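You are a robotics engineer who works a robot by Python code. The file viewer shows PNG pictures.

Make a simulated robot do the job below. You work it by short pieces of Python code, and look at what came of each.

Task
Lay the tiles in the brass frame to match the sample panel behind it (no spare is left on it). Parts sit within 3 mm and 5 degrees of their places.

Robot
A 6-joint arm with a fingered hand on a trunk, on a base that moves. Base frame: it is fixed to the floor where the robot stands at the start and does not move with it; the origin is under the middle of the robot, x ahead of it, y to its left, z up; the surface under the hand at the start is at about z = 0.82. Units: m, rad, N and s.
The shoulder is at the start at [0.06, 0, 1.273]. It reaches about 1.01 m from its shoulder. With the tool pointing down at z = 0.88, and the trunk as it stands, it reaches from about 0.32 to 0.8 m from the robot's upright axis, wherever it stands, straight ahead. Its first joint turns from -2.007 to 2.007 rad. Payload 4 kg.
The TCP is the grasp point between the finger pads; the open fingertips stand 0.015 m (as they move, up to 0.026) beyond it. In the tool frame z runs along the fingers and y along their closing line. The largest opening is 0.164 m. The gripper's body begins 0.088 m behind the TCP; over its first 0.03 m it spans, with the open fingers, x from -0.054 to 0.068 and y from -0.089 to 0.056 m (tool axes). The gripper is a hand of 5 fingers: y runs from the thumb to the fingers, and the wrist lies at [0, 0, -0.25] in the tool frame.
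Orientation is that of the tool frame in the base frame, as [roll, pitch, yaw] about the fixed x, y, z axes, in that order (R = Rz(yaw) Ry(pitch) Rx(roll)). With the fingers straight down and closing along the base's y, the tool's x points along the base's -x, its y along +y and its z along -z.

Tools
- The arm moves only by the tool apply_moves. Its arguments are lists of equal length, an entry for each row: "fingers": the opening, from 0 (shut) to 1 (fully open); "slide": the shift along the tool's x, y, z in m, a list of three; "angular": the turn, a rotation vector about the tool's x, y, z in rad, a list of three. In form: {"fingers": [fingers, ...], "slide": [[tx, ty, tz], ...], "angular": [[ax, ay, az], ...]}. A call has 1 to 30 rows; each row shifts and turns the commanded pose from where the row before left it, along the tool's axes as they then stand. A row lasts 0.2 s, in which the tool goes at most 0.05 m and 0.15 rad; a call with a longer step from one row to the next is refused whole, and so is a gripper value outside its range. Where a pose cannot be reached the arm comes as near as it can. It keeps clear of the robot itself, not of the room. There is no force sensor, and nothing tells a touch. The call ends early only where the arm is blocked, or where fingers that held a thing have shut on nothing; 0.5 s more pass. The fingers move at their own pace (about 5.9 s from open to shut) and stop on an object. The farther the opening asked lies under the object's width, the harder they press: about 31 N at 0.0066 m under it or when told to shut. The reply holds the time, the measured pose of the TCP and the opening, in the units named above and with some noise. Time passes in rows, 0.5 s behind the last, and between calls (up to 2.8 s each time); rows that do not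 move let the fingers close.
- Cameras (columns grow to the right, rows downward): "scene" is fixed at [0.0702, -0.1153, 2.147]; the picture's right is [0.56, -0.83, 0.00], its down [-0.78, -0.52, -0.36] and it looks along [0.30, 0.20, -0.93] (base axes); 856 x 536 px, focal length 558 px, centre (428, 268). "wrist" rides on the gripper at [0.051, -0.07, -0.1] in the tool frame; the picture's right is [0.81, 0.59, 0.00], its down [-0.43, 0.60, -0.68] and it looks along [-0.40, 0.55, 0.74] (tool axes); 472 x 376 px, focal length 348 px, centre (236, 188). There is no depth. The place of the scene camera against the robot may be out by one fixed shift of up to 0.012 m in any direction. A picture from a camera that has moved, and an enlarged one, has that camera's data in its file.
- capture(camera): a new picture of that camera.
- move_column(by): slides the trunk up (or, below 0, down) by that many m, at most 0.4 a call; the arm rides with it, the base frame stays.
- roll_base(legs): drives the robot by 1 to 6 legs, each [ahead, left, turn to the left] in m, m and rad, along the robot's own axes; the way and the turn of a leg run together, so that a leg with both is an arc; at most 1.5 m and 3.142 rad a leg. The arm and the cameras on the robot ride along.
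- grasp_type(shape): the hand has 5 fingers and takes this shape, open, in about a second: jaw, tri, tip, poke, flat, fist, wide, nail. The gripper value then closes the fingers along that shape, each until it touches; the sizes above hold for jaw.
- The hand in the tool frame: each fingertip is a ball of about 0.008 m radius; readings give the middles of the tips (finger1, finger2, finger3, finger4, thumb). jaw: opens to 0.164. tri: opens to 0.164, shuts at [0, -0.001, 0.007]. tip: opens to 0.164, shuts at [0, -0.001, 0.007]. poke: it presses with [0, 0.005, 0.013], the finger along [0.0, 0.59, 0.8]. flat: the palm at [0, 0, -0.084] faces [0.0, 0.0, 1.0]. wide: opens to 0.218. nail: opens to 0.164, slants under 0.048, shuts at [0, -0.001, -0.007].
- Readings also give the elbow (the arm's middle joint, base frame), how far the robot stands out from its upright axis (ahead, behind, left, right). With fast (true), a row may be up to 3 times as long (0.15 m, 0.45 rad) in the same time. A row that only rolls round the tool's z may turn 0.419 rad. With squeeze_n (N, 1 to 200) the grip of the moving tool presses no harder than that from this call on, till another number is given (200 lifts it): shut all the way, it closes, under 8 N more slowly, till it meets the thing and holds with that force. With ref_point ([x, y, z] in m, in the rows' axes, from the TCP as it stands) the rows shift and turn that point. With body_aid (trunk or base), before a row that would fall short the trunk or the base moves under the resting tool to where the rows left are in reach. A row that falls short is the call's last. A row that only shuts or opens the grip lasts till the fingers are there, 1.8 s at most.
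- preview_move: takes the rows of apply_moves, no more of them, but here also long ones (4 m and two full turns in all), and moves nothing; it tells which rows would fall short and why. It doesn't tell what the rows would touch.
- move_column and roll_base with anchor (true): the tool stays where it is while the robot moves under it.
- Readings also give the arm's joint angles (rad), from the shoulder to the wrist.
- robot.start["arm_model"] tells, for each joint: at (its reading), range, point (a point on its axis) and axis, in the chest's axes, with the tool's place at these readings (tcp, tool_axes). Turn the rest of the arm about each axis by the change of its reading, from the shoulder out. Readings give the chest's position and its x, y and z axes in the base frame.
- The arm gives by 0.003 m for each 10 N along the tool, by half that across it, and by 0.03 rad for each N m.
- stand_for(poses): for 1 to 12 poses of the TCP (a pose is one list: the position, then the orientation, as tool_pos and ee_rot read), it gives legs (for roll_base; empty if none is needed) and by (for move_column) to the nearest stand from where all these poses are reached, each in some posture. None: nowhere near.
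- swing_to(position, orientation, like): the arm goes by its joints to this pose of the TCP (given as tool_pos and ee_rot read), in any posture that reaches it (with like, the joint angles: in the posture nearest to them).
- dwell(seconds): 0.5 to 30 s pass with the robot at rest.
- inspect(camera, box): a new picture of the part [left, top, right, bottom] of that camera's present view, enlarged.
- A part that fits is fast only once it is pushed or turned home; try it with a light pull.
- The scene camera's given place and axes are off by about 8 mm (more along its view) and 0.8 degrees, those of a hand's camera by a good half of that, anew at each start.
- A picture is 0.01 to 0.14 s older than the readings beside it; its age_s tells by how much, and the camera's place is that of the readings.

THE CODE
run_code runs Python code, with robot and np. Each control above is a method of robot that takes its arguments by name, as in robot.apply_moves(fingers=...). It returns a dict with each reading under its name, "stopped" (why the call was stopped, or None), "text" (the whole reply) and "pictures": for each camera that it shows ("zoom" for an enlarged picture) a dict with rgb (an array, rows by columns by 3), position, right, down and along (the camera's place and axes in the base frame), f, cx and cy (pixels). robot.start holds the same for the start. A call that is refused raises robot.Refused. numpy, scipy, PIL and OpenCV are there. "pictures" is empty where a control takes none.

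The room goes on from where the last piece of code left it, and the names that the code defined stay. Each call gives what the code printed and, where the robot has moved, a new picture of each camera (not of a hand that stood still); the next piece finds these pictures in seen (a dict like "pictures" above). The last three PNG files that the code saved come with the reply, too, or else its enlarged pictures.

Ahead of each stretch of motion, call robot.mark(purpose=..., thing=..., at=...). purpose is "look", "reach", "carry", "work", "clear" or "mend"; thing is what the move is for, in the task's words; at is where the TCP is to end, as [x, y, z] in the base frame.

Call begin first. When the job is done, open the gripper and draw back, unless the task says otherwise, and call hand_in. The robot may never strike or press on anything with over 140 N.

Request:
begin()

```text
The code runs in /workdir/runs/start0.
clock: 0.0
tool_pos: [0.4476, -0.2276, 1.1471]
ee_rot: [-3.141, -0.002, -3.141]
opening: 0.1643
shape: jaw
fingertips: [[0.084, -0.0279, 0.0069], [0.0535, 0.0731, 0.0077], [-0.0534, 0.0732, 0.0065], [-0.0852, -0.0278, 0.0064], [0.0001, -0.0902, 0.0075]]
joint angles: [0.531, 0.187, 0.0, 2.039, 0.0, 0.916, -2.101]
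elbow: [0.1517, -0.0545, 1.6131]
trunk travel left (down, up): [-0.801, 0.189]
robot x, y, heading: [-0.0033, 0.0011, 0.0]
stands out: [0.544, 0.308, 0.308, 0.326]
chest position: [0.0004, 0.0003, 1.2733]
chest axes: [[1.0, 0.0, -0.0009], [0.0, 1.0, -0.0001], [0.0009, 0.0001, 1.0]]
at 0 s; pictures: scene, wrist
```

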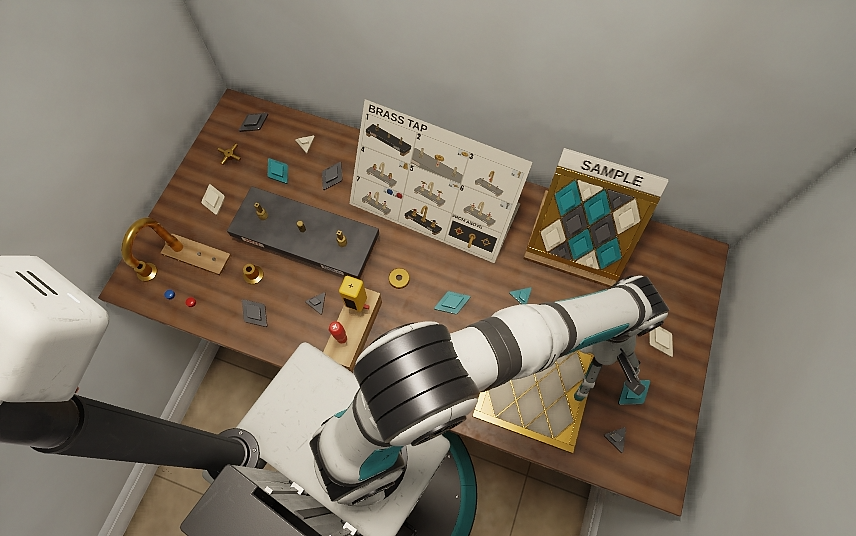

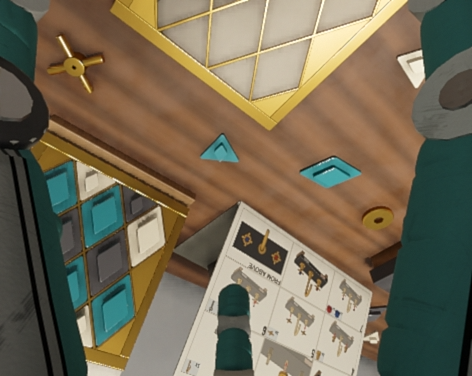

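```python
import json
from PIL import Image
print({k:(v if k not in('pictures','text') else None) for k,v in robot.start.items()})
for c,p in robot.start['pictures'].items():
    print(c,{k:v for k,v in p.items() if k!='rgb'})
r=robot.inspect(camera='scene',box=[510,135,690,295])
print(r['text'])
p=r['pictures']['zoom']; print({k:v for k,v in p.items() if k!='rgb'},p['rgb'].shape)
Z={}
Z['sample']=p
r=robot.inspect(camera='scene',box=[460,310,700,470]); Z['frame']=r['pictures']['zoom']
r=robot.inspect(camera='scene',box=[170,90,370,230]); Z['left']=r['pictures']['zoom']
```

```text
{'stopped': None, 'text': None, 'clock': 0.0, 'tool_pos': [0.4476, -0.2276, 1.1471], 'ee_rot': [-3.141, -0.002, -3.141], 'opening': 0.1643, 'shape': 'jaw', 'fingertips': [[0.084, -0.0279, 0.0069], [0.0535, 0.0731, 0.0077], [-0.0534, 0.0732, 0.0065], [-0.0852, -0.0278, 0.0064], [0.0001, -0.0902, 0.0075]], 'joint angles': [0.531, 0.187, 0.0, 2.039, 0.0, 0.916, -2.101], 'elbow': [0.1517, -0.0545, 1.6131], 'trunk travel left (down, up)': [-0.801, 0.189], 'robot x, y, heading': [-0.0033, 0.0011, 0.0], 'stands out': [0.544, 0.308, 0.308, 0.326], 'chest position': [0.0004, 0.0003, 1.2733], 'chest axes': [[1.0, 0.0, -0.0009], [0.0, 1.0, -0.0001], [0.0009, 0.0001, 1.0]], 'pictures': None, 'arm_model': {'at': [0.5311, 0.18692, 0.0, 2.03854, -0.00035, 0.91612, -2.10155], 'range': [[-1.95477, 1.95477], [-0.31416, 2.70526], [0.0, 0.0], [0.03491, 2.56563], [-2.86234, 2.86234], [-1.41372, 1.41372], [-3.00197, 3.00197]], 'point': [[0.0589, -0.0001, -0.0996], [0.0589, -0.0002, 0.0004], [0.0757, -0.0101, 0.1044], [0.1481, -0.0528, 0.3398], [0.2571, -0.1168, 0.292], [0.4452, -0.2272, 0.1248], [0.4453, -0.2272, 0.0548]], 'axis': [[0.0009, 0.0001, -1.0], [0.5065, 0.8622, 0.0006], [0.0, 0.0, 0.0], [0.5065, 0.8622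, 0.0006], [0.6845, -0.4017, -0.6084], [0.5064, 0.8623, 0.0003], [0.0007, 0.0, -1.0]], 'slides': [False, False, False, False, False, False, False], 'tcp': [0.4454, -0.2272, -0.1252], 'tool_axes': [[-1.0, 0.0003, -0.0007], [0.0003, 1.0, 0.0], [0.0007, 0.0, -1.0]]}}
scene {'position': array([ 0.0702, -0.1153,  2.147 ]), 'right': array([ 0.5553, -0.8316,  0.    ]), 'down': array([-0.7773, -0.519 , -0.3556]), 'along': array([ 0.2957,  0.1975, -0.9347]), 'f': 558.0, 'cx': 428.0, 'cy': 268.0, 'age_s': 0.026}
wrist {'position': array([ 0.3959, -0.2955,  1.2469]), 'right': array([-8.092e-01,  5.876e-01, -3.000e-04]), 'down': array([0.4322, 0.5956, 0.6771]), 'along': array([ 0.3981,  0.5477, -0.7359]), 'f': 348.4, 'cx': 236.0, 'cy': 188.0, 'age_s': 0.023}
3.35 times; it has an f, cx and cy of its own
{'position': array([ 0.0702, -0.1153,  2.147 ]), 'right': array([ 0.5553, -0.8316,  0.    ]), 'down': array([-0.7773, -0.519 , -0.3556]), 'along': array([ 0.2957,  0.1975, -0.9347]), 'f': 1869.4, 'cx': -148.2, 'cy': 445.6, 'age_s': 0.026} (536, 856, 3)
at 0 s; pictures: 002_zoom.png, 003_zoom.png, 004_zoom.png
```

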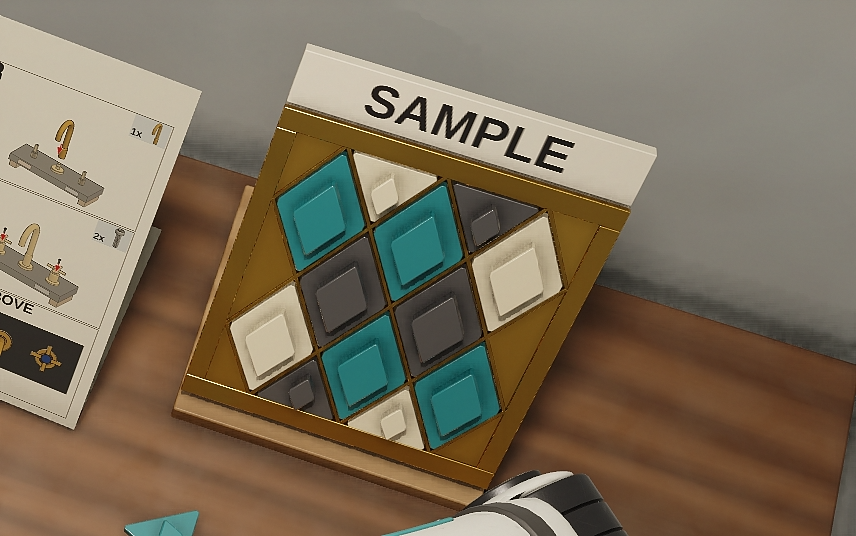

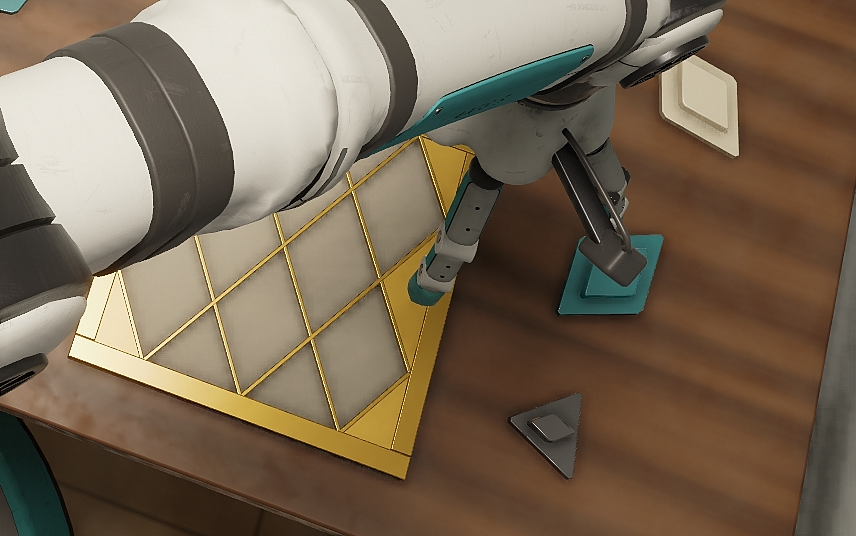

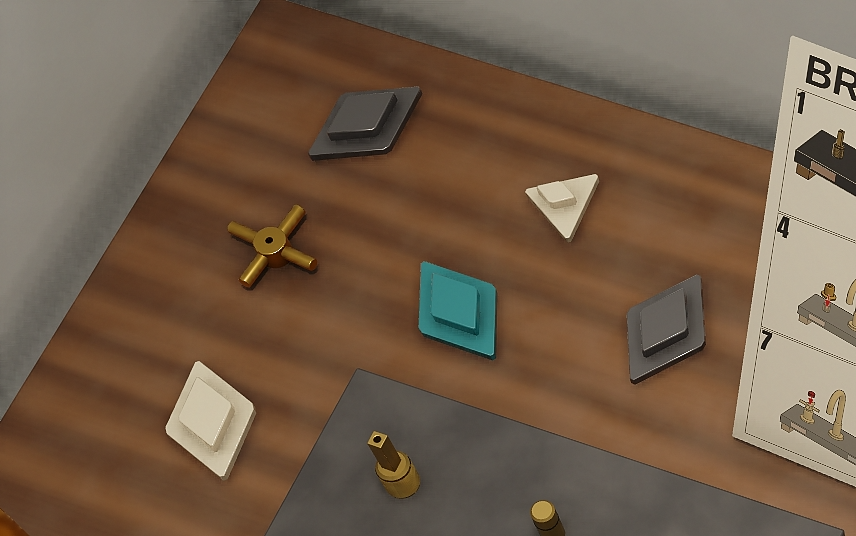

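```python
import cv2
from scipy.spatial.transform import Rotation as Rot
def ray(p,u,v):
    d=np.array(p['along'])+np.array(p['right'])*(u-p['cx'])/p['f']+np.array(p['down'])*(v-p['cy'])/p['f']
    return d
def bp(p,u,v,z):
    d=ray(p,u,v); o=np.array(p['position']); return o+d*(z-o[2])/d[2]
def proj(p,P):
    P=np.asarray(P,float); q=P-np.array(p['position'])
    M=np.linalg.inv(np.stack([p['right'],p['down'],p['along']],1))
    c=q@M.T
    return np.stack([p['cx']+p['f']*c[...,0]/c[...,2],p['cy']+p['f']*c[...,1]/c[...,2]],-1)
def ortho(p,x0,x1,y0,y1,z,res):
    xs=np.arange(x1,x0,-res); ys=np.arange(y1,y0,-res)
    X,Y=np.meshgrid(xs,ys,indexing='ij')
    uv=proj(p,np.stack([X,Y,np.full_like(X,z)],-1)).astype(np.float32)
    return cv2.remap(np.ascontiguousarray(p['rgb']),uv[...,0],uv[...,1],cv2.INTER_CUBIC)
S0=robot.start['pictures']['scene']; W0=robot.start['pictures']['wrist']
for n,uv in dict(dD1=(254,122),dD2=(332,175),dD3=(255,313),wD1=(212,199),wD2=(662,341),tD1=(277,171),tD2=(452,302),tD3=(634,392),tT=(521,295),wT1=(305,143),dT1=(316,302),dT2=(616,438),c1=(227,89),c2=(100,298),c3=(681,517),c4=(729,243),f1=(474,416),f2=(573,452)).items():
    print(n,bp(S0,*uv,0.82).round(3))
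for n,uv in dict(tT=(220,151),tD2=(330,171),w=(412,66),cross=(75,66),fc=(271,129),washer=(378,217)).items():
    print(n,bp(W0,*uv,0.82).round(3))
Image.fromarray(ortho(S0,0.15,1.0,-0.65,0.95,0.82,0.001)).save('o.png')
Image.fromarray(ortho(W0,0.15,1.0,-0.65,0.95,0.82,0.001)).save('o2.png')
```

```text
dD1 [0.584 0.819 0.82 ]
dD2 [0.57  0.532 0.82 ]
dD3 [0.154 0.454 0.82 ]
wD1 [0.334 0.754 0.82 ]
wD2 [ 0.648 -0.412  0.82 ]
tD1 [0.497 0.664 0.82 ]
tD2 [0.448 0.065 0.82 ]
tD3 [ 0.5  -0.41  0.82]
tT [ 0.559 -0.068  0.82 ]
wT1 [0.609 0.656 0.82 ]
dT1 [0.26  0.346 0.82 ]
dT2 [ 0.383 -0.422  0.82 ]
c1 [0.628 0.958 0.82 ]
c2 [-0.031  0.801  0.82 ]
c3 [ 0.314 -0.614  0.82 ]
c4 [ 0.98  -0.444  0.82 ]
f1 [ 0.245 -0.127  0.82 ]
f2 [ 0.302 -0.355  0.82 ]
tT [ 0.602 -0.054  0.82 ]
tD2 [0.484 0.08  0.82 ]
w [ 0.325 -0.017  0.82 ]
cross [ 0.668 -0.266  0.82 ]
fc [ 0.518 -0.042  0.82 ]
washer [0.461 0.23  0.82 ]
at 0 s; pictures: o.png, o2.png
```

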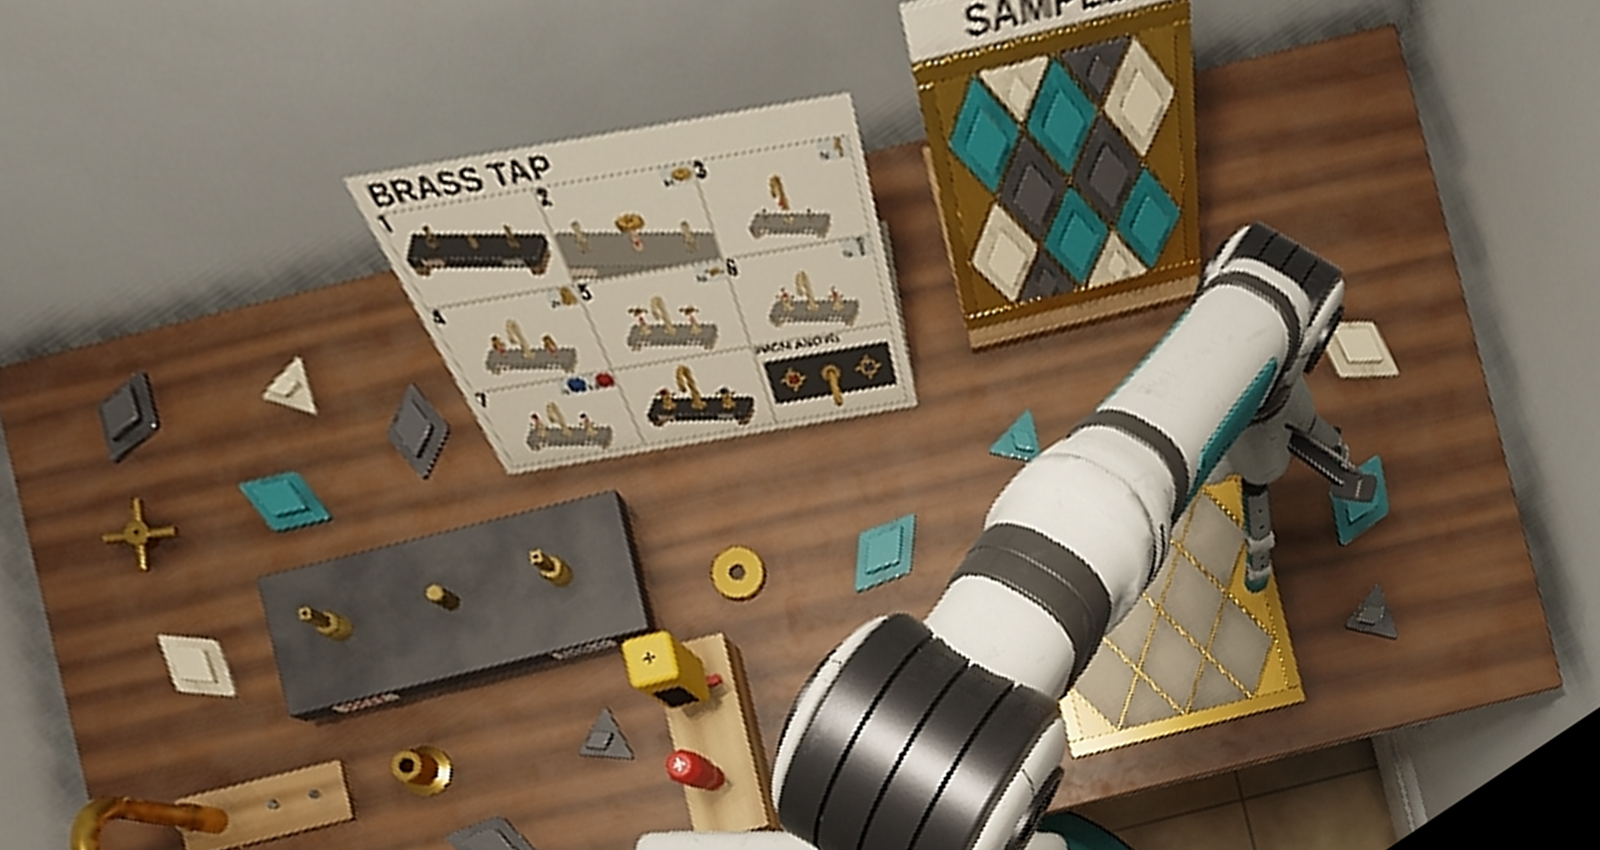

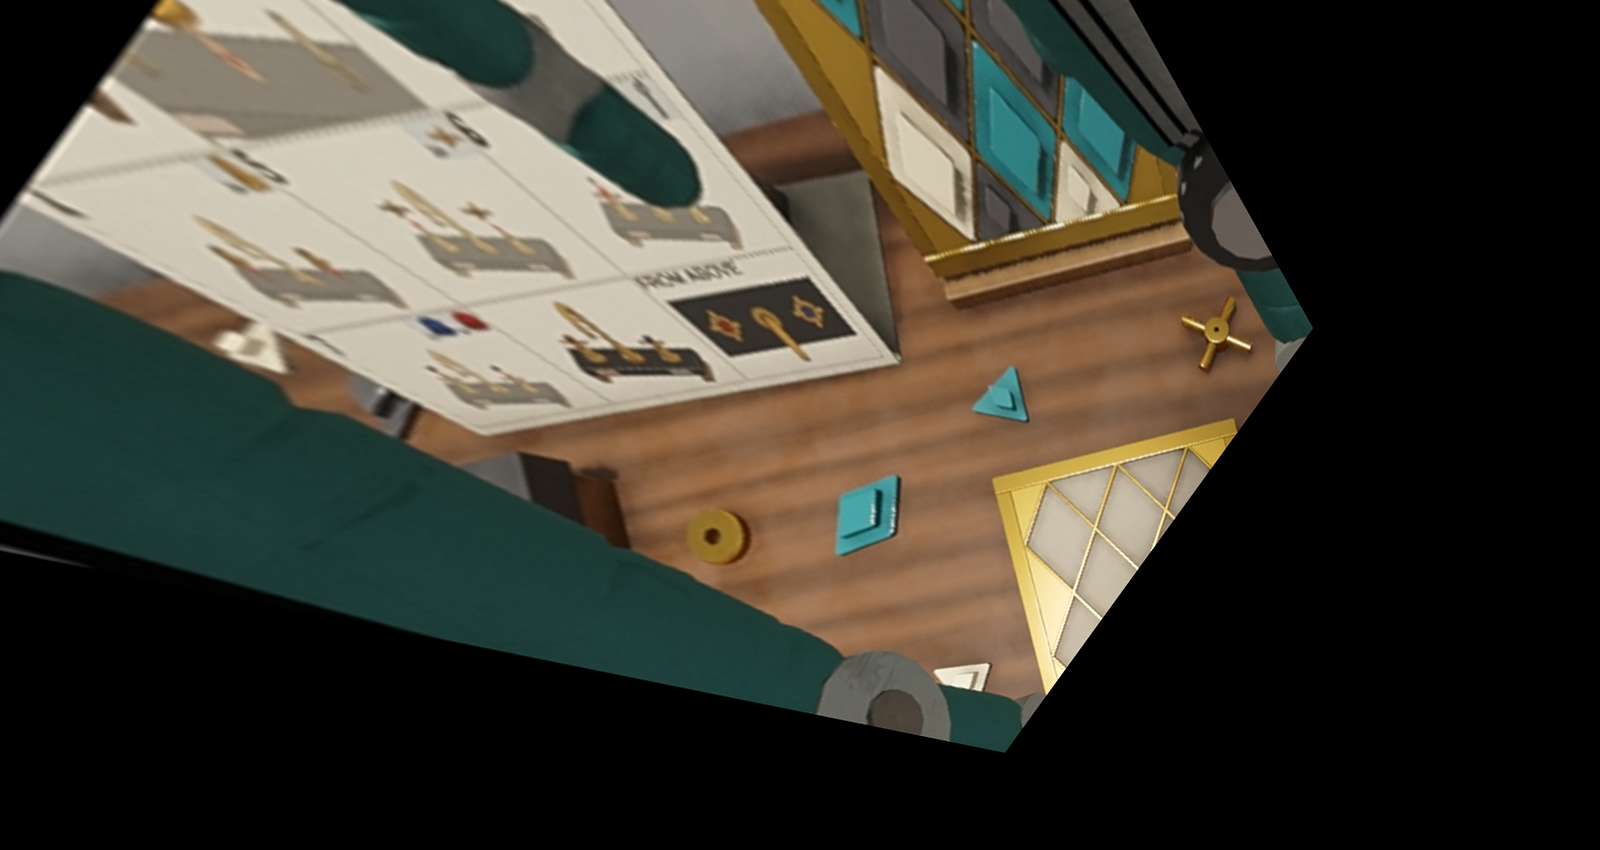

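```python
def zoom(cam,u,v,k=6):
    W,H=(856,536) if cam=='scene' else (472,376)
    w,h=W/k/2,H/k/2
    u=min(max(u,w),W-w); v=min(max(v,h),H-h)
    r=robot.inspect(camera=cam,box=[int(round(u-w)),int(round(v-h)),int(round(u+w)),int(round(v+h))])
    return r['pictures']['zoom'],r
p,r=zoom('wrist',330,171); Z['w0_tD2']=p; print(r.keys(), r['text'],{k:v for k,v in p.items() if k!='rgb'},p['rgb'].shape)
p,r=zoom('wrist',220,151); Z['w0_tT']=p; print({k:v for k,v in p.items() if k!='rgb'})
p,r=zoom('wrist',255,95,5); Z['w0_fc']=p; print({k:v for k,v in p.items() if k!='rgb'})
p,r=zoom('wrist',412,66); Z['w0_w']=p
def up(a,k=2): return cv2.resize(a,None,fx=k,fy=k,interpolation=cv2.INTER_CUBIC)
im=np.vstack([np.hstack([Z['w0_tD2']['rgb'],Z['w0_tT']['rgb']]),np.hstack([Z['w0_fc']['rgb'],Z['w0_w']['rgb']])])
Image.fromarray(up(im,1.6)).save('a.png')
```

```text
dict_keys(['stopped', 'text', '6.05 times; it has an f, cx and cy of its own', 'pictures']) 6.05 times; it has an f, cx and cy of its own {'position': array([ 0.3959, -0.2955,  1.2469]), 'right': array([-8.092e-01,  5.876e-01, -3.000e-04]), 'down': array([0.4322, 0.5956, 0.6771]), 'along': array([ 0.3981,  0.5477, -0.7359]), 'f': 2108.4, 'cx': -332.8, 'cy': 290.9, 'age_s': 0.023} (376, 472, 3)
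{'position': array([ 0.3959, -0.2955,  1.2469]), 'right': array([-8.092e-01,  5.876e-01, -3.000e-04]), 'down': array([0.4322, 0.5956, 0.6771]), 'along': array([ 0.3981,  0.5477, -0.7359]), 'f': 2108.4, 'cx': 332.8, 'cy': 411.9, 'age_s': 0.023}
{'position': array([ 0.3959, -0.2955,  1.2469]), 'right': array([-8.092e-01,  5.876e-01, -3.000e-04]), 'down': array([0.4322, 0.5956, 0.6771]), 'along': array([ 0.3981,  0.5477, -0.7359]), 'f': 1723.8, 'cx': 142.0, 'cy': 648.1, 'age_s': 0.023}
at 0 s; pictures: a.png
```

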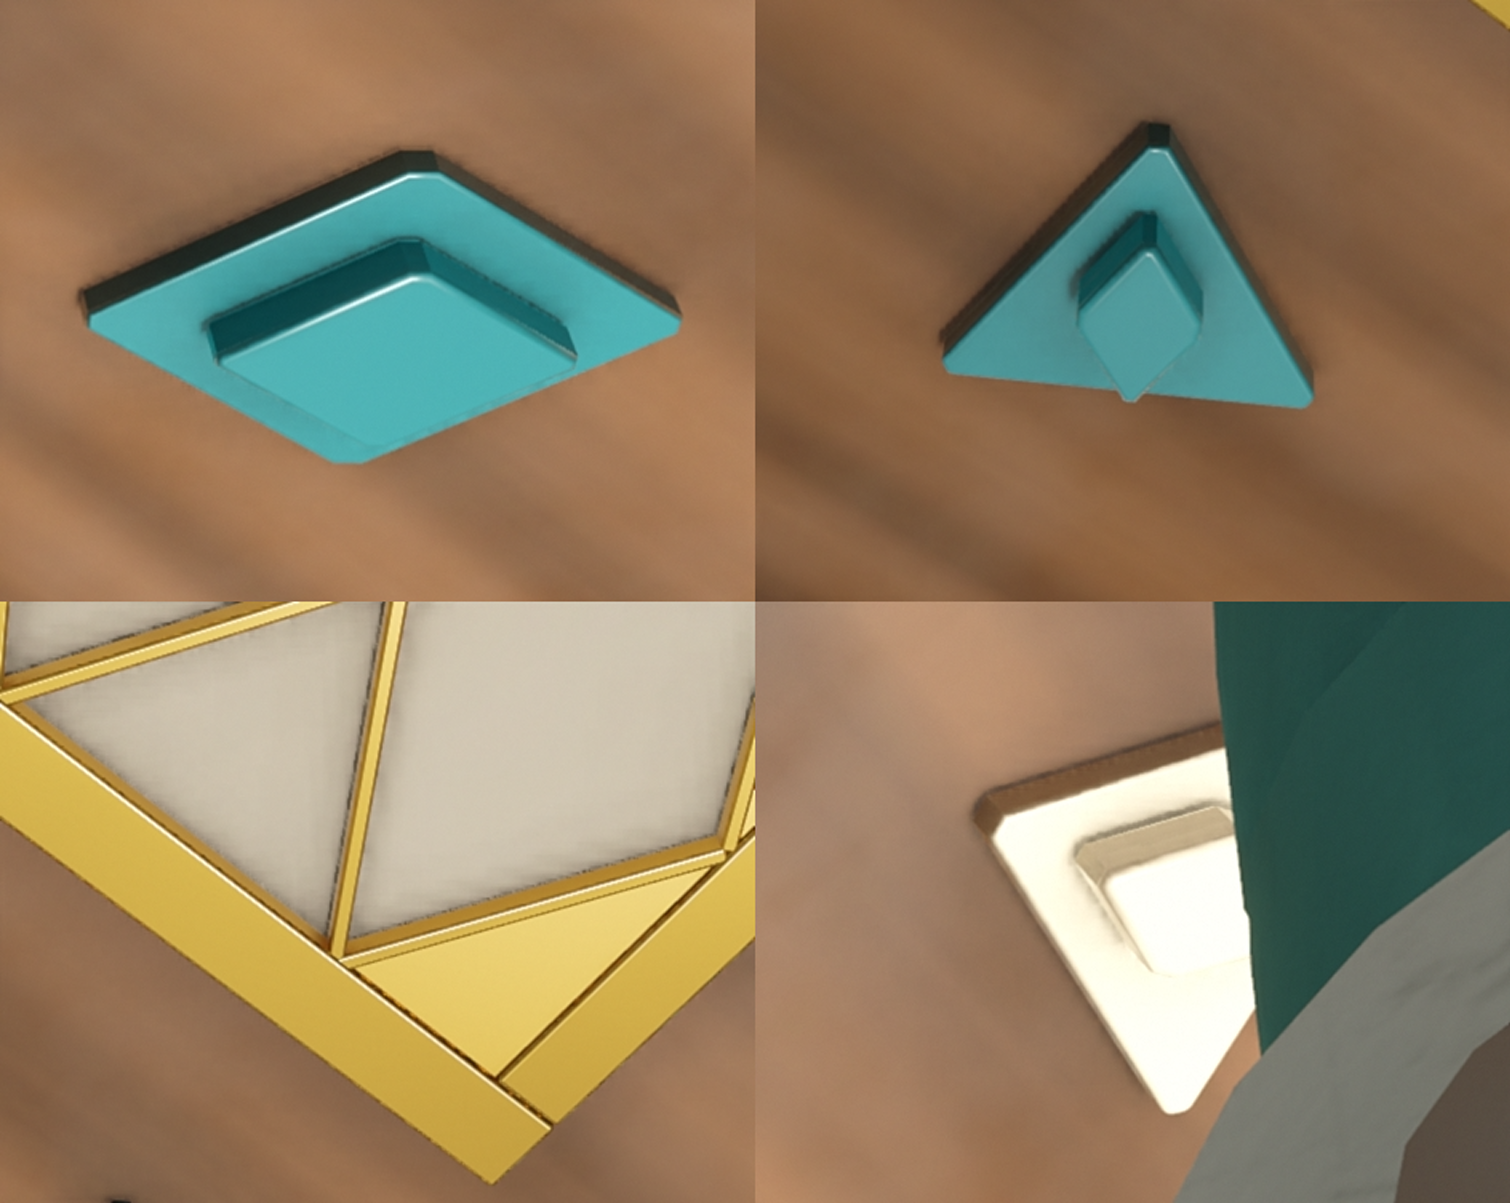

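```python
import time
def mosaic(cam,k=4,box=None):
    W,H=(856,536) if cam=='scene' else (472,376)
    base=robot.capture(camera=cam)['pictures'][cam]
    f0,cx0,cy0=base['f'],base['cx'],base['cy']
    if box is None: box=[0,0,W,H]
    box=[max(0,int(box[0])),max(0,int(box[1])),min(W,int(np.ceil(box[2]))),min(H,int(np.ceil(box[3])))]
    w,h=int(np.ceil(W/k)),int(np.ceil(H/k))
    out=cv2.resize(base['rgb'],None,fx=k,fy=k,interpolation=cv2.INTER_CUBIC)
    def starts(a,b,w,M):
        n=max(1,int(np.ceil((b-a)/w)))
        if n==1: return [int(min(max((a+b-w)/2,0),M-w))]
        return [int(round(x)) for x in np.linspace(a,b-w,n)]
    poses=[]
    for t in starts(box[1],box[3],h,H):
        for l in starts(box[0],box[2],w,W):
            p=robot.inspect(camera=cam,box=[l,t,l+w,t+h])['pictures']['zoom']
            poses.append(np.r_[p['position'],p['right'],p['down'],p['along']])
            s=f0*k/p['f']
            # continuous coords: pixel i covers [i,i+1]
            A=np.array([[s,0,cx0*k+s*(0.5-p['cx'])-0.5],[0,s,cy0*k+s*(0.5-p['cy'])-0.5]])
            wv=cv2.warpAffine(p['rgb'],A,(W*k,H*k),flags=cv2.INTER_CUBIC,borderMode=cv2.BORDER_REPLICATE)
            m=cv2.warpAffine(np.ones((H,W),np.uint8),A,(W*k,H*k),flags=cv2.INTER_NEAREST)>0
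            out[m]=wv[m]
    poses=np.array(poses); m=poses.mean(0)
    return dict(rgb=out,position=m[:3],right=m[3:6],down=m[6:9],along=m[9:],f=f0*k,cx=cx0*k-0.5,cy=cy0*k-0.5,k=k,sd=poses.std(0))
t=time.time()
MS0=mosaic('scene',6); print(time.time()-t, MS0['sd'])
MW0=mosaic('wrist',4); print(time.time()-t, MW0['sd'])
Image.fromarray(MW0['rgb']).save('a.png')
Image.fromarray(ortho(MS0,-0.05,0.75,0.0,1.0,0.82,0.0006)).save('o.png')
Image.fromarray(ortho(MS0,0.2,1.0,-0.65,0.25,0.82,0.0006)).save('o2.png')
```

```text
55.19382309913635 [1.38777878e-17 1.38777878e-17 4.44089210e-16 1.11022302e-16
 7.77156117e-16 0.00000000e+00 2.22044605e-16 2.22044605e-16
 2.22044605e-16 0.00000000e+00 1.38777878e-16 3.33066907e-16]
63.98697257041931 [1.11022302e-16 0.00000000e+00 0.00000000e+00 1.11022302e-16
 0.00000000e+00 0.00000000e+00 0.00000000e+00 1.11022302e-16
 1.11022302e-16 5.55111512e-17 0.00000000e+00 2.22044605e-16]
at 0 s; pictures: a.png, o.png, o2.png
```

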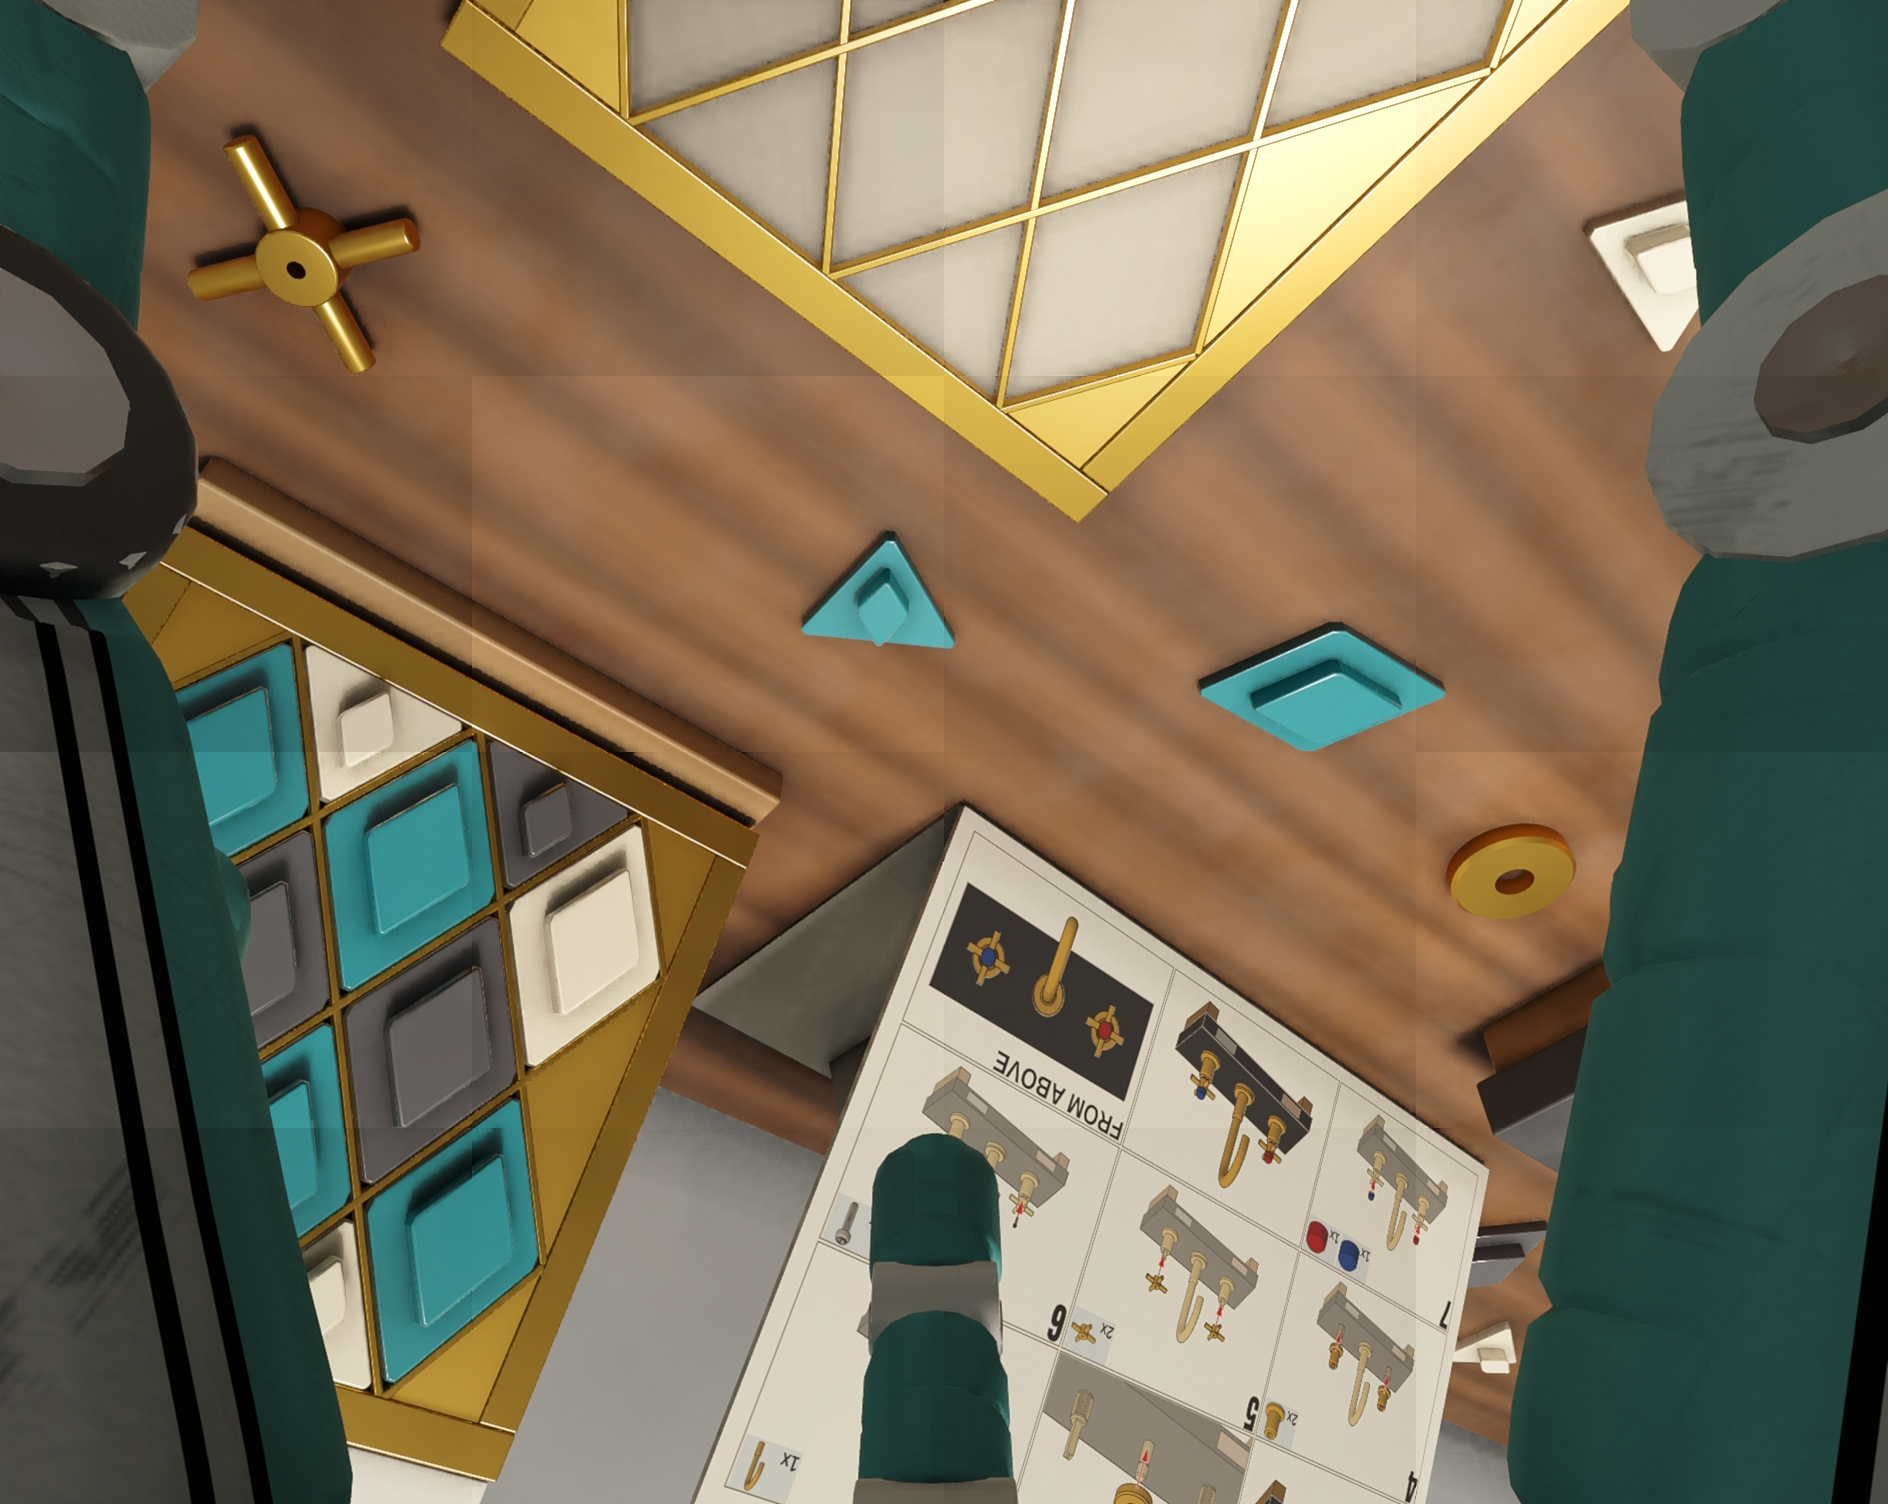

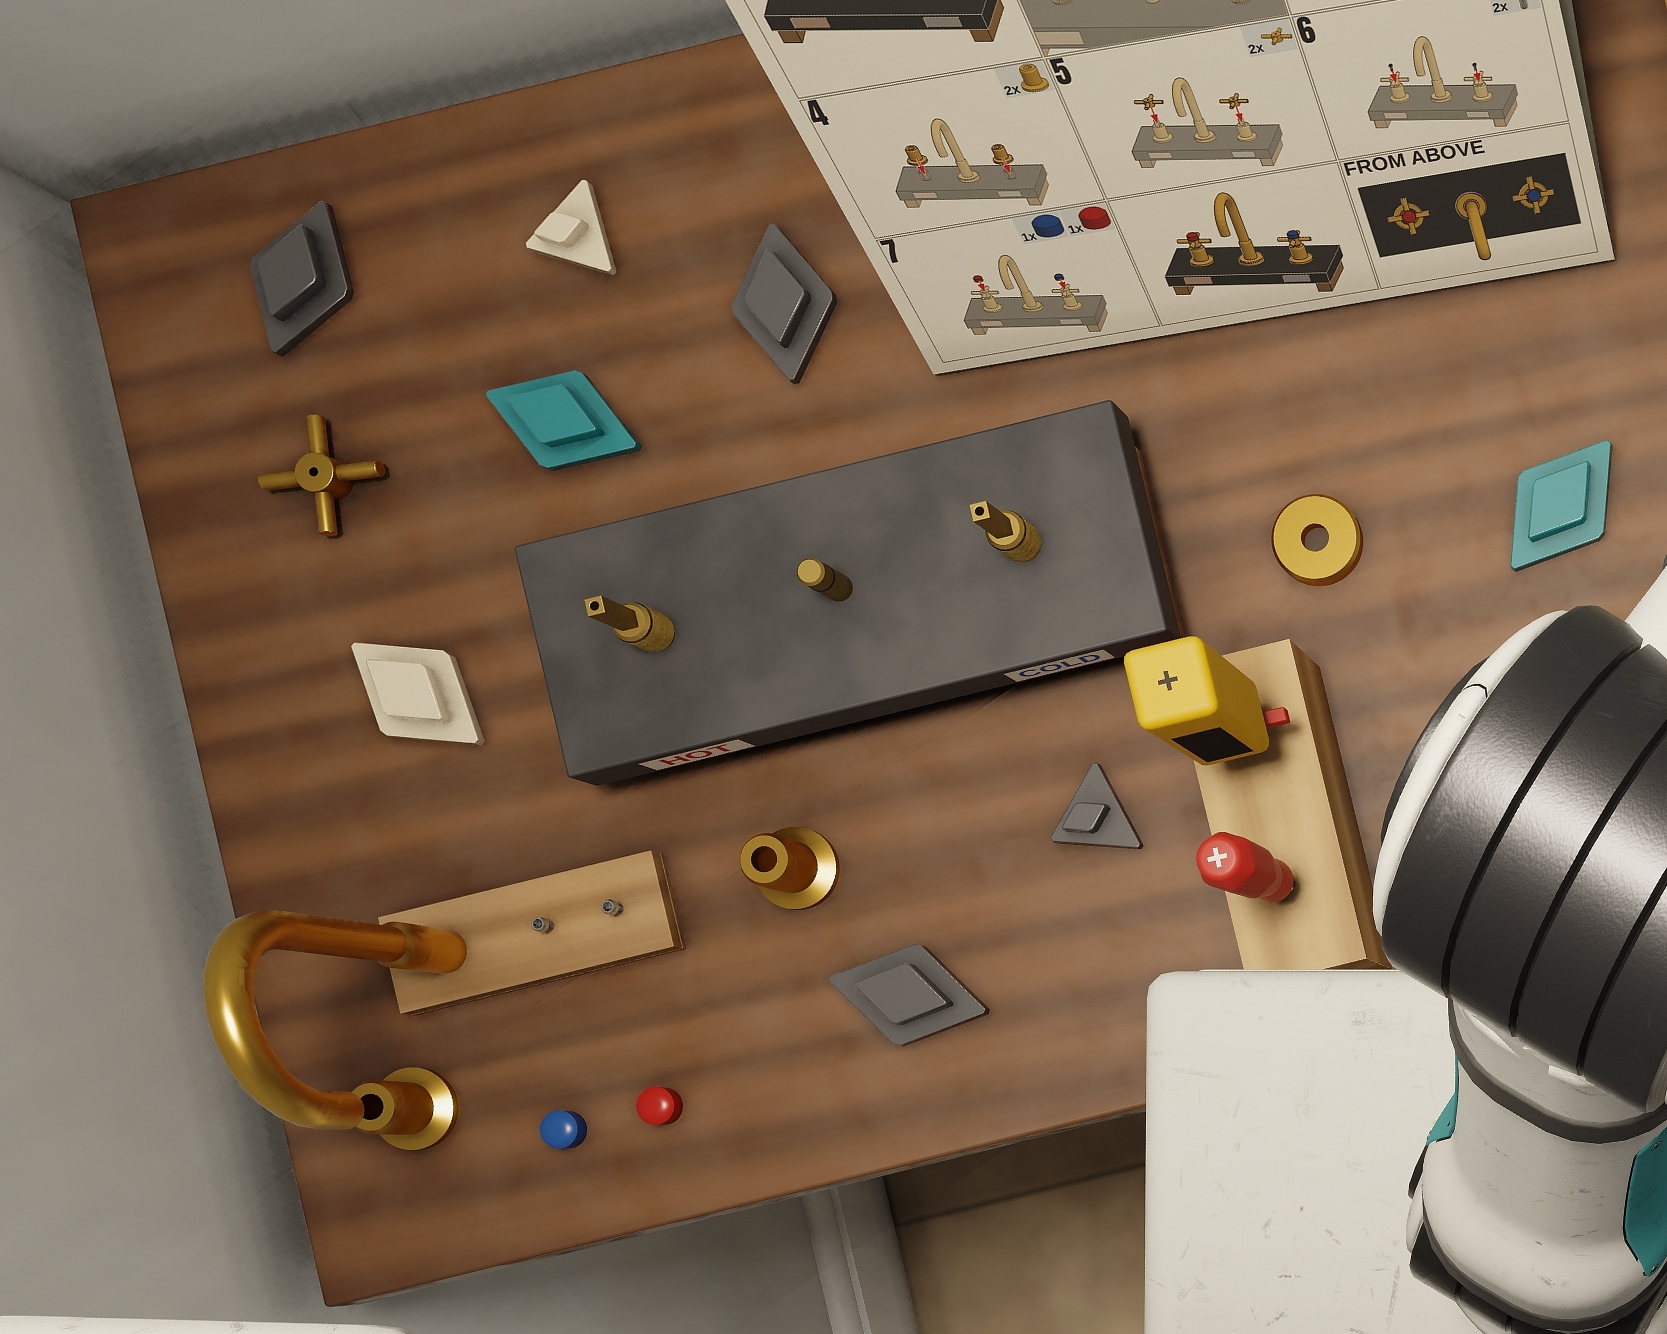

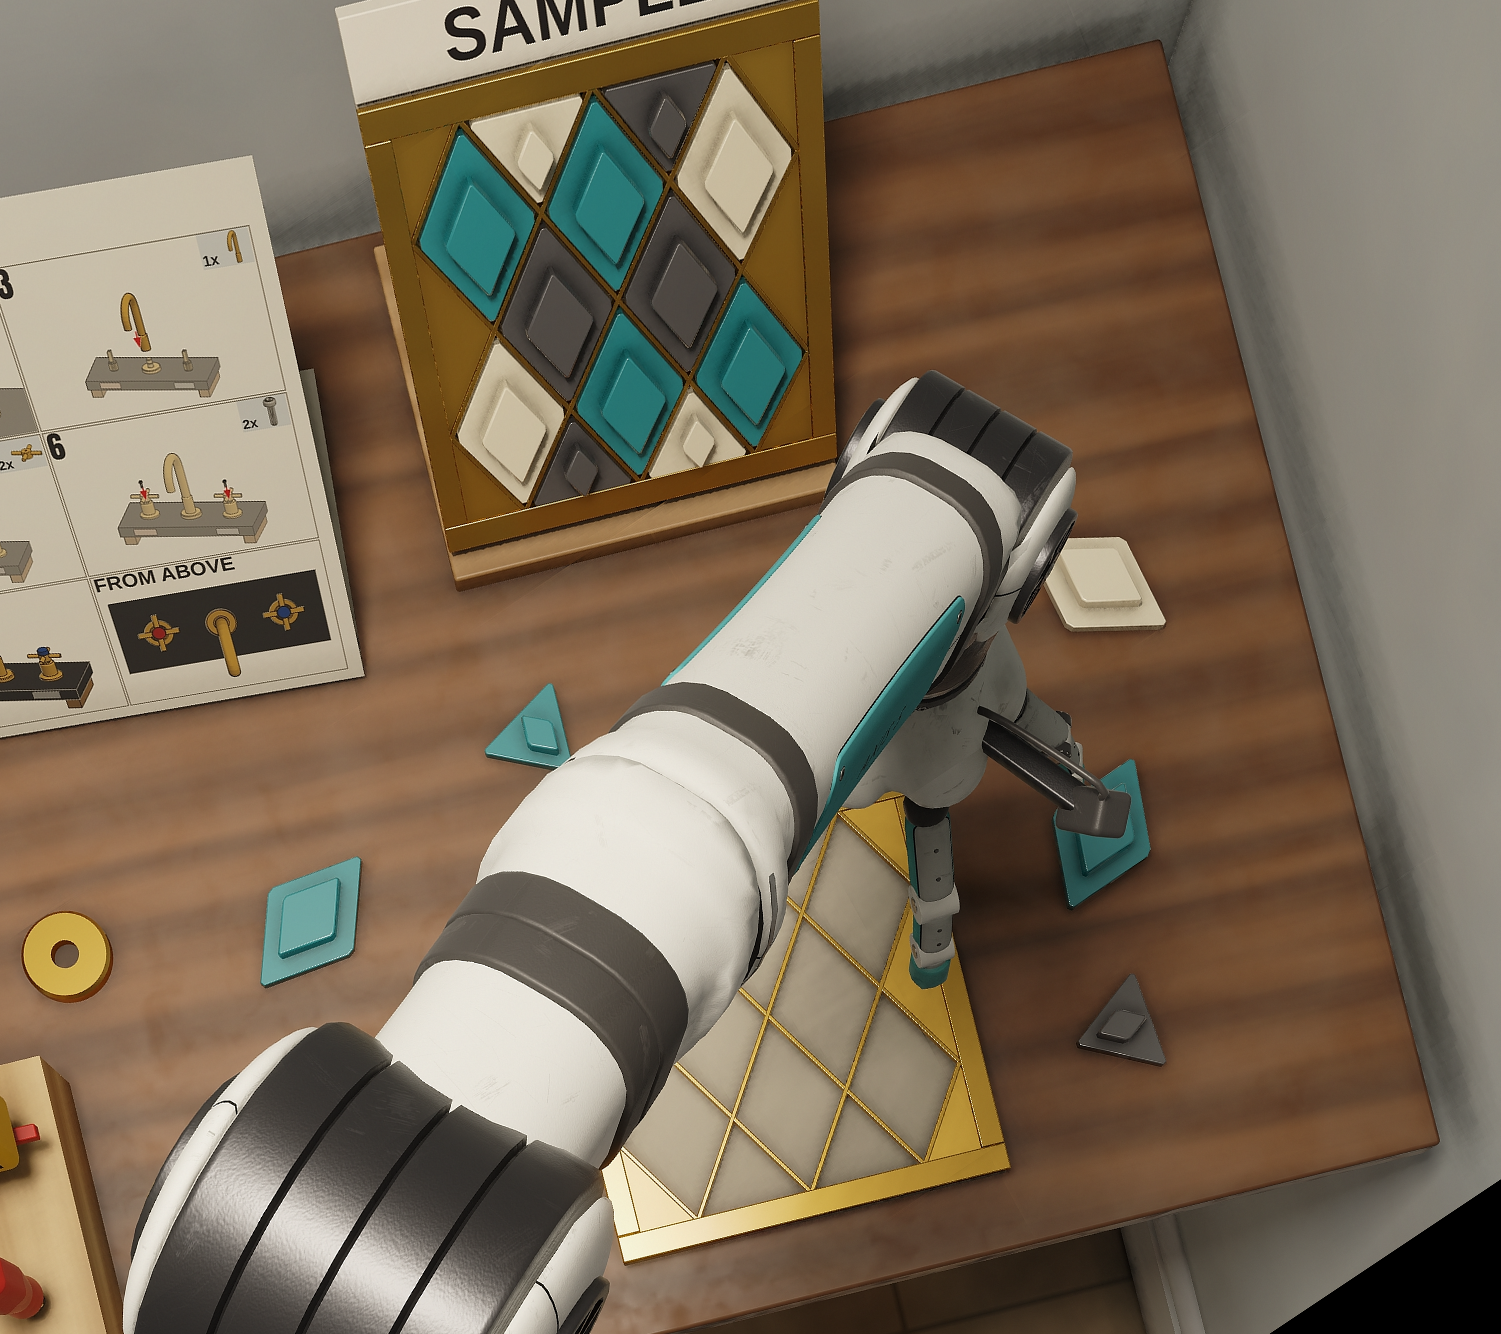

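```python
from scipy.optimize import least_squares
from scipy.ndimage import map_coordinates, gaussian_filter
def fixz(p):
    q=dict(p); q['cx']=p['cx']-0.5; q['cy']=p['cy']-0.5; return q
def chamfer(V,c):
    V=np.array(V,float); out=[]
    n=len(V); c=np.broadcast_to(c,(n,))
    for i in range(n):
        a=V[i-1]-V[i]; b=V[(i+1)%n]-V[i]
        out+= [V[i]+c[i]*a/np.linalg.norm(a), V[i]+c[i]*b/np.linalg.norm(b)]
    return np.array(out)
G=dict(a=0.050,b=0.031,c=0.003,t=0.004,ka=0.028,kb=0.0175,kc=0.002,h=0.011,
       ta=0.032,tb=0.016,tw=0.030,tka=0.0145,tkb=0.009,tkc=0.0015,th=0.011)
def polys(kind,g):
    if kind=='D':
        P=chamfer([(g['a'],0),(0,g['b']),(-g['a'],0),(0,-g['b'])],g['c'])
        K=chamfer([(g['ka'],0),(0,g['kb']),(-g['ka'],0),(0,-g['kb'])],g['kc']); h=g['h']
    else:
        P=chamfer([(g['ta'],0),(-g['tb'],g['tw']),(-g['tb'],-g['tw'])],g['c'])
        K=chamfer([(g['tka'],0),(0,g['tkb']),(-g['tka'],0),(0,-g['tkb'])],g['tkc']); h=g['th']
    return P,K,h
def tile_segs(kind,g):
    # returns array n x 2 x 3, outward normals, type (0 plate bottom,1 plate top,2 knob bottom,3 knob top)
    P,K,h=polys(kind,g); S=[];N=[];T=[]
    for Q,z,ty in ((P,0,0),(P,g['t'],1),(K,g['t'],2),(K,h,3)):
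        for i in range(len(Q)):
            a,b=Q[i],Q[(i+1)%len(Q)]; d=b-a
            S.append([[*a,z],[*b,z]]); N.append(np.array([d[1],-d[0],0])/np.linalg.norm(d)); T.append(ty)
    return np.array(S),np.array(N),np.array(T)
def Rz(a): return Rot.from_euler('z',a).as_matrix()
def tile_samples(p,kind,g,R,t,step=6,types=(0,1,2,3)):
    S,N,T=tile_segs(kind,g); cam=R.T@(np.array(p['position'])-t)
    hull=cv2.convexHull(proj(p,S[T>=2].reshape(-1,3)@R.T+t).astype(np.float32))
    idx=[];lam=[];fac=[]
    for i in range(len(S)):
        if T[i] not in types: continue
        facing=(cam-S[i,0])@N[i]>0
        if T[i] in(0,2) and not facing: continue
        uv=proj(p,S[i]@R.T+t); L=np.linalg.norm(uv[1]-uv[0]); n=max(1,int(L/step))
        for l in (np.arange(n)+0.5)/n:
            q=uv[0]*(1-l)+uv[1]*l
            if T[i]<2 and cv2.pointPolygonTest(hull,(float(q[0]),float(q[1])),True)>-3: continue
            idx.append(i);lam.append(l);fac.append(facing)
    return np.array(idx),np.array(lam),np.array(fac)
def prep(p,s=1.0):
    if '_f' not in p:
        p['_f']=cv2.GaussianBlur(p['rgb'].astype(np.float32),(0,0),s)
    return p['_f']
def search(p,A,B,lam,rad,thr=2.0,mask=None):
    F=prep(p); a=proj(p,A); b=proj(p,B); q=proj(p,A+(B-A)*lam[:,None])
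    d=b-a; d/=np.linalg.norm(d,axis=1)[:,None]; n=np.stack([d[:,1],-d[:,0]],1)
    s=np.arange(-rad-1,rad+1.01,0.5)
    pts=(q[:,None,:]+s[None,:,None]*n[:,None,:]).astype(np.float32)
    V=cv2.remap(F,pts[...,0],pts[...,1],cv2.INTER_LINEAR,borderMode=cv2.BORDER_REPLICATE)
    g=np.linalg.norm(V[:,2:]-V[:,:-2],axis=2); ss=s[1:-1]
    w=np.exp(-0.5*(ss/(rad*0.8))**2)
    pk=np.zeros_like(g,bool); pk[:,1:-1]=(g[:,1:-1]>=g[:,:-2])&(g[:,1:-1]>=g[:,2:])
    j=np.argmax(g*w*pk,1); r=np.arange(len(j)); j=np.clip(j,1,len(ss)-2)
    g0,g1,g2=g[r,j-1],g[r,j],g[r,j+1]
    off=ss[j]+0.5*np.clip(0.5*(g0-g2)/np.minimum(g0-2*g1+g2,-1e-6),-1,1)
    uv=q+off[:,None]*n; H,W=F.shape[:2]
    ok=(g1>thr)&pk[r,j]&(uv[:,0]>3)&(uv[:,0]<W-4)&(uv[:,1]>3)&(uv[:,1]<H-4)
    if mask is None: mask=p.get('mask')
    if mask is not None:
        ok&=~mask[np.clip(uv[:,1].astype(int),0,H-1),np.clip(uv[:,0].astype(int),0,W-1)]
    return uv,ok,g1
def lres(p,A,B,uv):
    a=proj(p,A); b=proj(p,B); d=b-a; d/=np.linalg.norm(d,axis=1)[:,None]
    return (uv[:,0]-a[:,0])*d[:,1]-(uv[:,1]-a[:,1])*d[:,0]
def overlay(p,SS,pad=30,k=2,pts=None,size=None):
    uv=proj(p,SS); H,W=p['rgb'].shape[:2]
    l,t=np.maximum(uv.reshape(-1,2).min(0)-pad,0).astype(int); r,b=np.minimum(uv.reshape(-1,2).max(0)+pad,[W,H]).astype(int)
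    if size: k=size/max(r-l,b-t)
    im=cv2.resize(p['rgb'][t:b,l:r],None,fx=k,fy=k,interpolation=cv2.INTER_CUBIC if k>1 else cv2.INTER_AREA).copy()
    f=lambda q:tuple(int(x) for x in np.round(((q-[l,t]+0.5)*k-0.5)*16))
    for s in uv: cv2.line(im,f(s[0]),f(s[1]),(255,0,0),1,cv2.LINE_AA,4)
    if pts is not None:
        for q in pts: cv2.circle(im,f(q),16,(0,0,255),-1,cv2.LINE_AA,4)
    return im
def hcat(ims):
    H=max(i.shape[0] for i in ims); return np.hstack([np.pad(i,((0,H-i.shape[0]),(0,4),(0,0))) for i in ims])
def vcat(ims):
    W=max(i.shape[1] for i in ims); return np.vstack([np.pad(i,((0,4),(0,W-i.shape[1]),(0,0))) for i in ims])
pD=fixz(Z['w0_tD2']); pT=fixz(Z['w0_tT'])
def vert(p,lo,hi,z):
    a=bp(p,lo[0]/1.6,lo[1]/1.6,z)
    r=least_squares(lambda h:proj(p,a+[0,0,h[0]])-np.array(hi)/1.6,[0.005]); return r.x[0]
print('plate',vert(pD,(418,150),(424,174),0.82),vert(pT,(1157-755,123),(1158-755,150),0.82))
print('knob',vert(pD,(410,238),(420,277),0.824),vert(pT,(1149-755,213),(1150-755,252),0.824))
d=[bp(pD,u/1.6,v/1.6,0.825) for u,v in [(89,322),(682,323),(424,174),(347,463)]]
print(np.linalg.norm(d[0]-d[1]),np.linalg.norm(d[2]-d[3]),np.mean(d,0),np.arctan2(*(d[0]-d[1])[[1,0]]))
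e=[bp(pT,(u-755)/1.6,v/1.6,0.825) for u,v in [(1158,150),(945,367),(1311,403)]]
print([np.linalg.norm(e[i]-e[i-1]) for i in range(3)],np.mean(e,0),np.arctan2(*(e[0]-(e[1]+e[2])/2)[[1,0]]))
k=[bp(pT,(u-755)/1.6,v/1.6,0.832) for u,v in [(1150,252),(1131,401),(1079,320),(1201,326)]]
print(np.linalg.norm(k[0]-k[1]),np.linalg.norm(k[2]-k[3]),np.mean(k,0))
k=[bp(pD,u/1.6,v/1.6,0.832) for u,v in [(218,362),(577,360),(420,277),(372,446)]]
print(np.linalg.norm(k[0]-k[1]),np.linalg.norm(k[2]-k[3]),np.mean(k,0))
```

```text
plate 0.006023500468038228 0.007123544002932742
knob 0.009631290381047063 0.010026767549582203
0.09704103009853694 0.0618175907241547 [0.4840839  0.08129586 0.825     ] -0.630012823405084
[np.float64(0.05322928757688931), np.float64(0.053478055726760225), np.float64(0.058109259504771645)] [ 0.59959806 -0.05450809  0.825     ] -2.327966712586878
0.028713752525225344 0.0186839867568529 [ 0.5977995  -0.05595911  0.832     ]
0.058260884825223874 0.036339041422146966 [0.48471911 0.08376072 0.832     ]
at 0 s; pictures: none, as the robot has not moved
```

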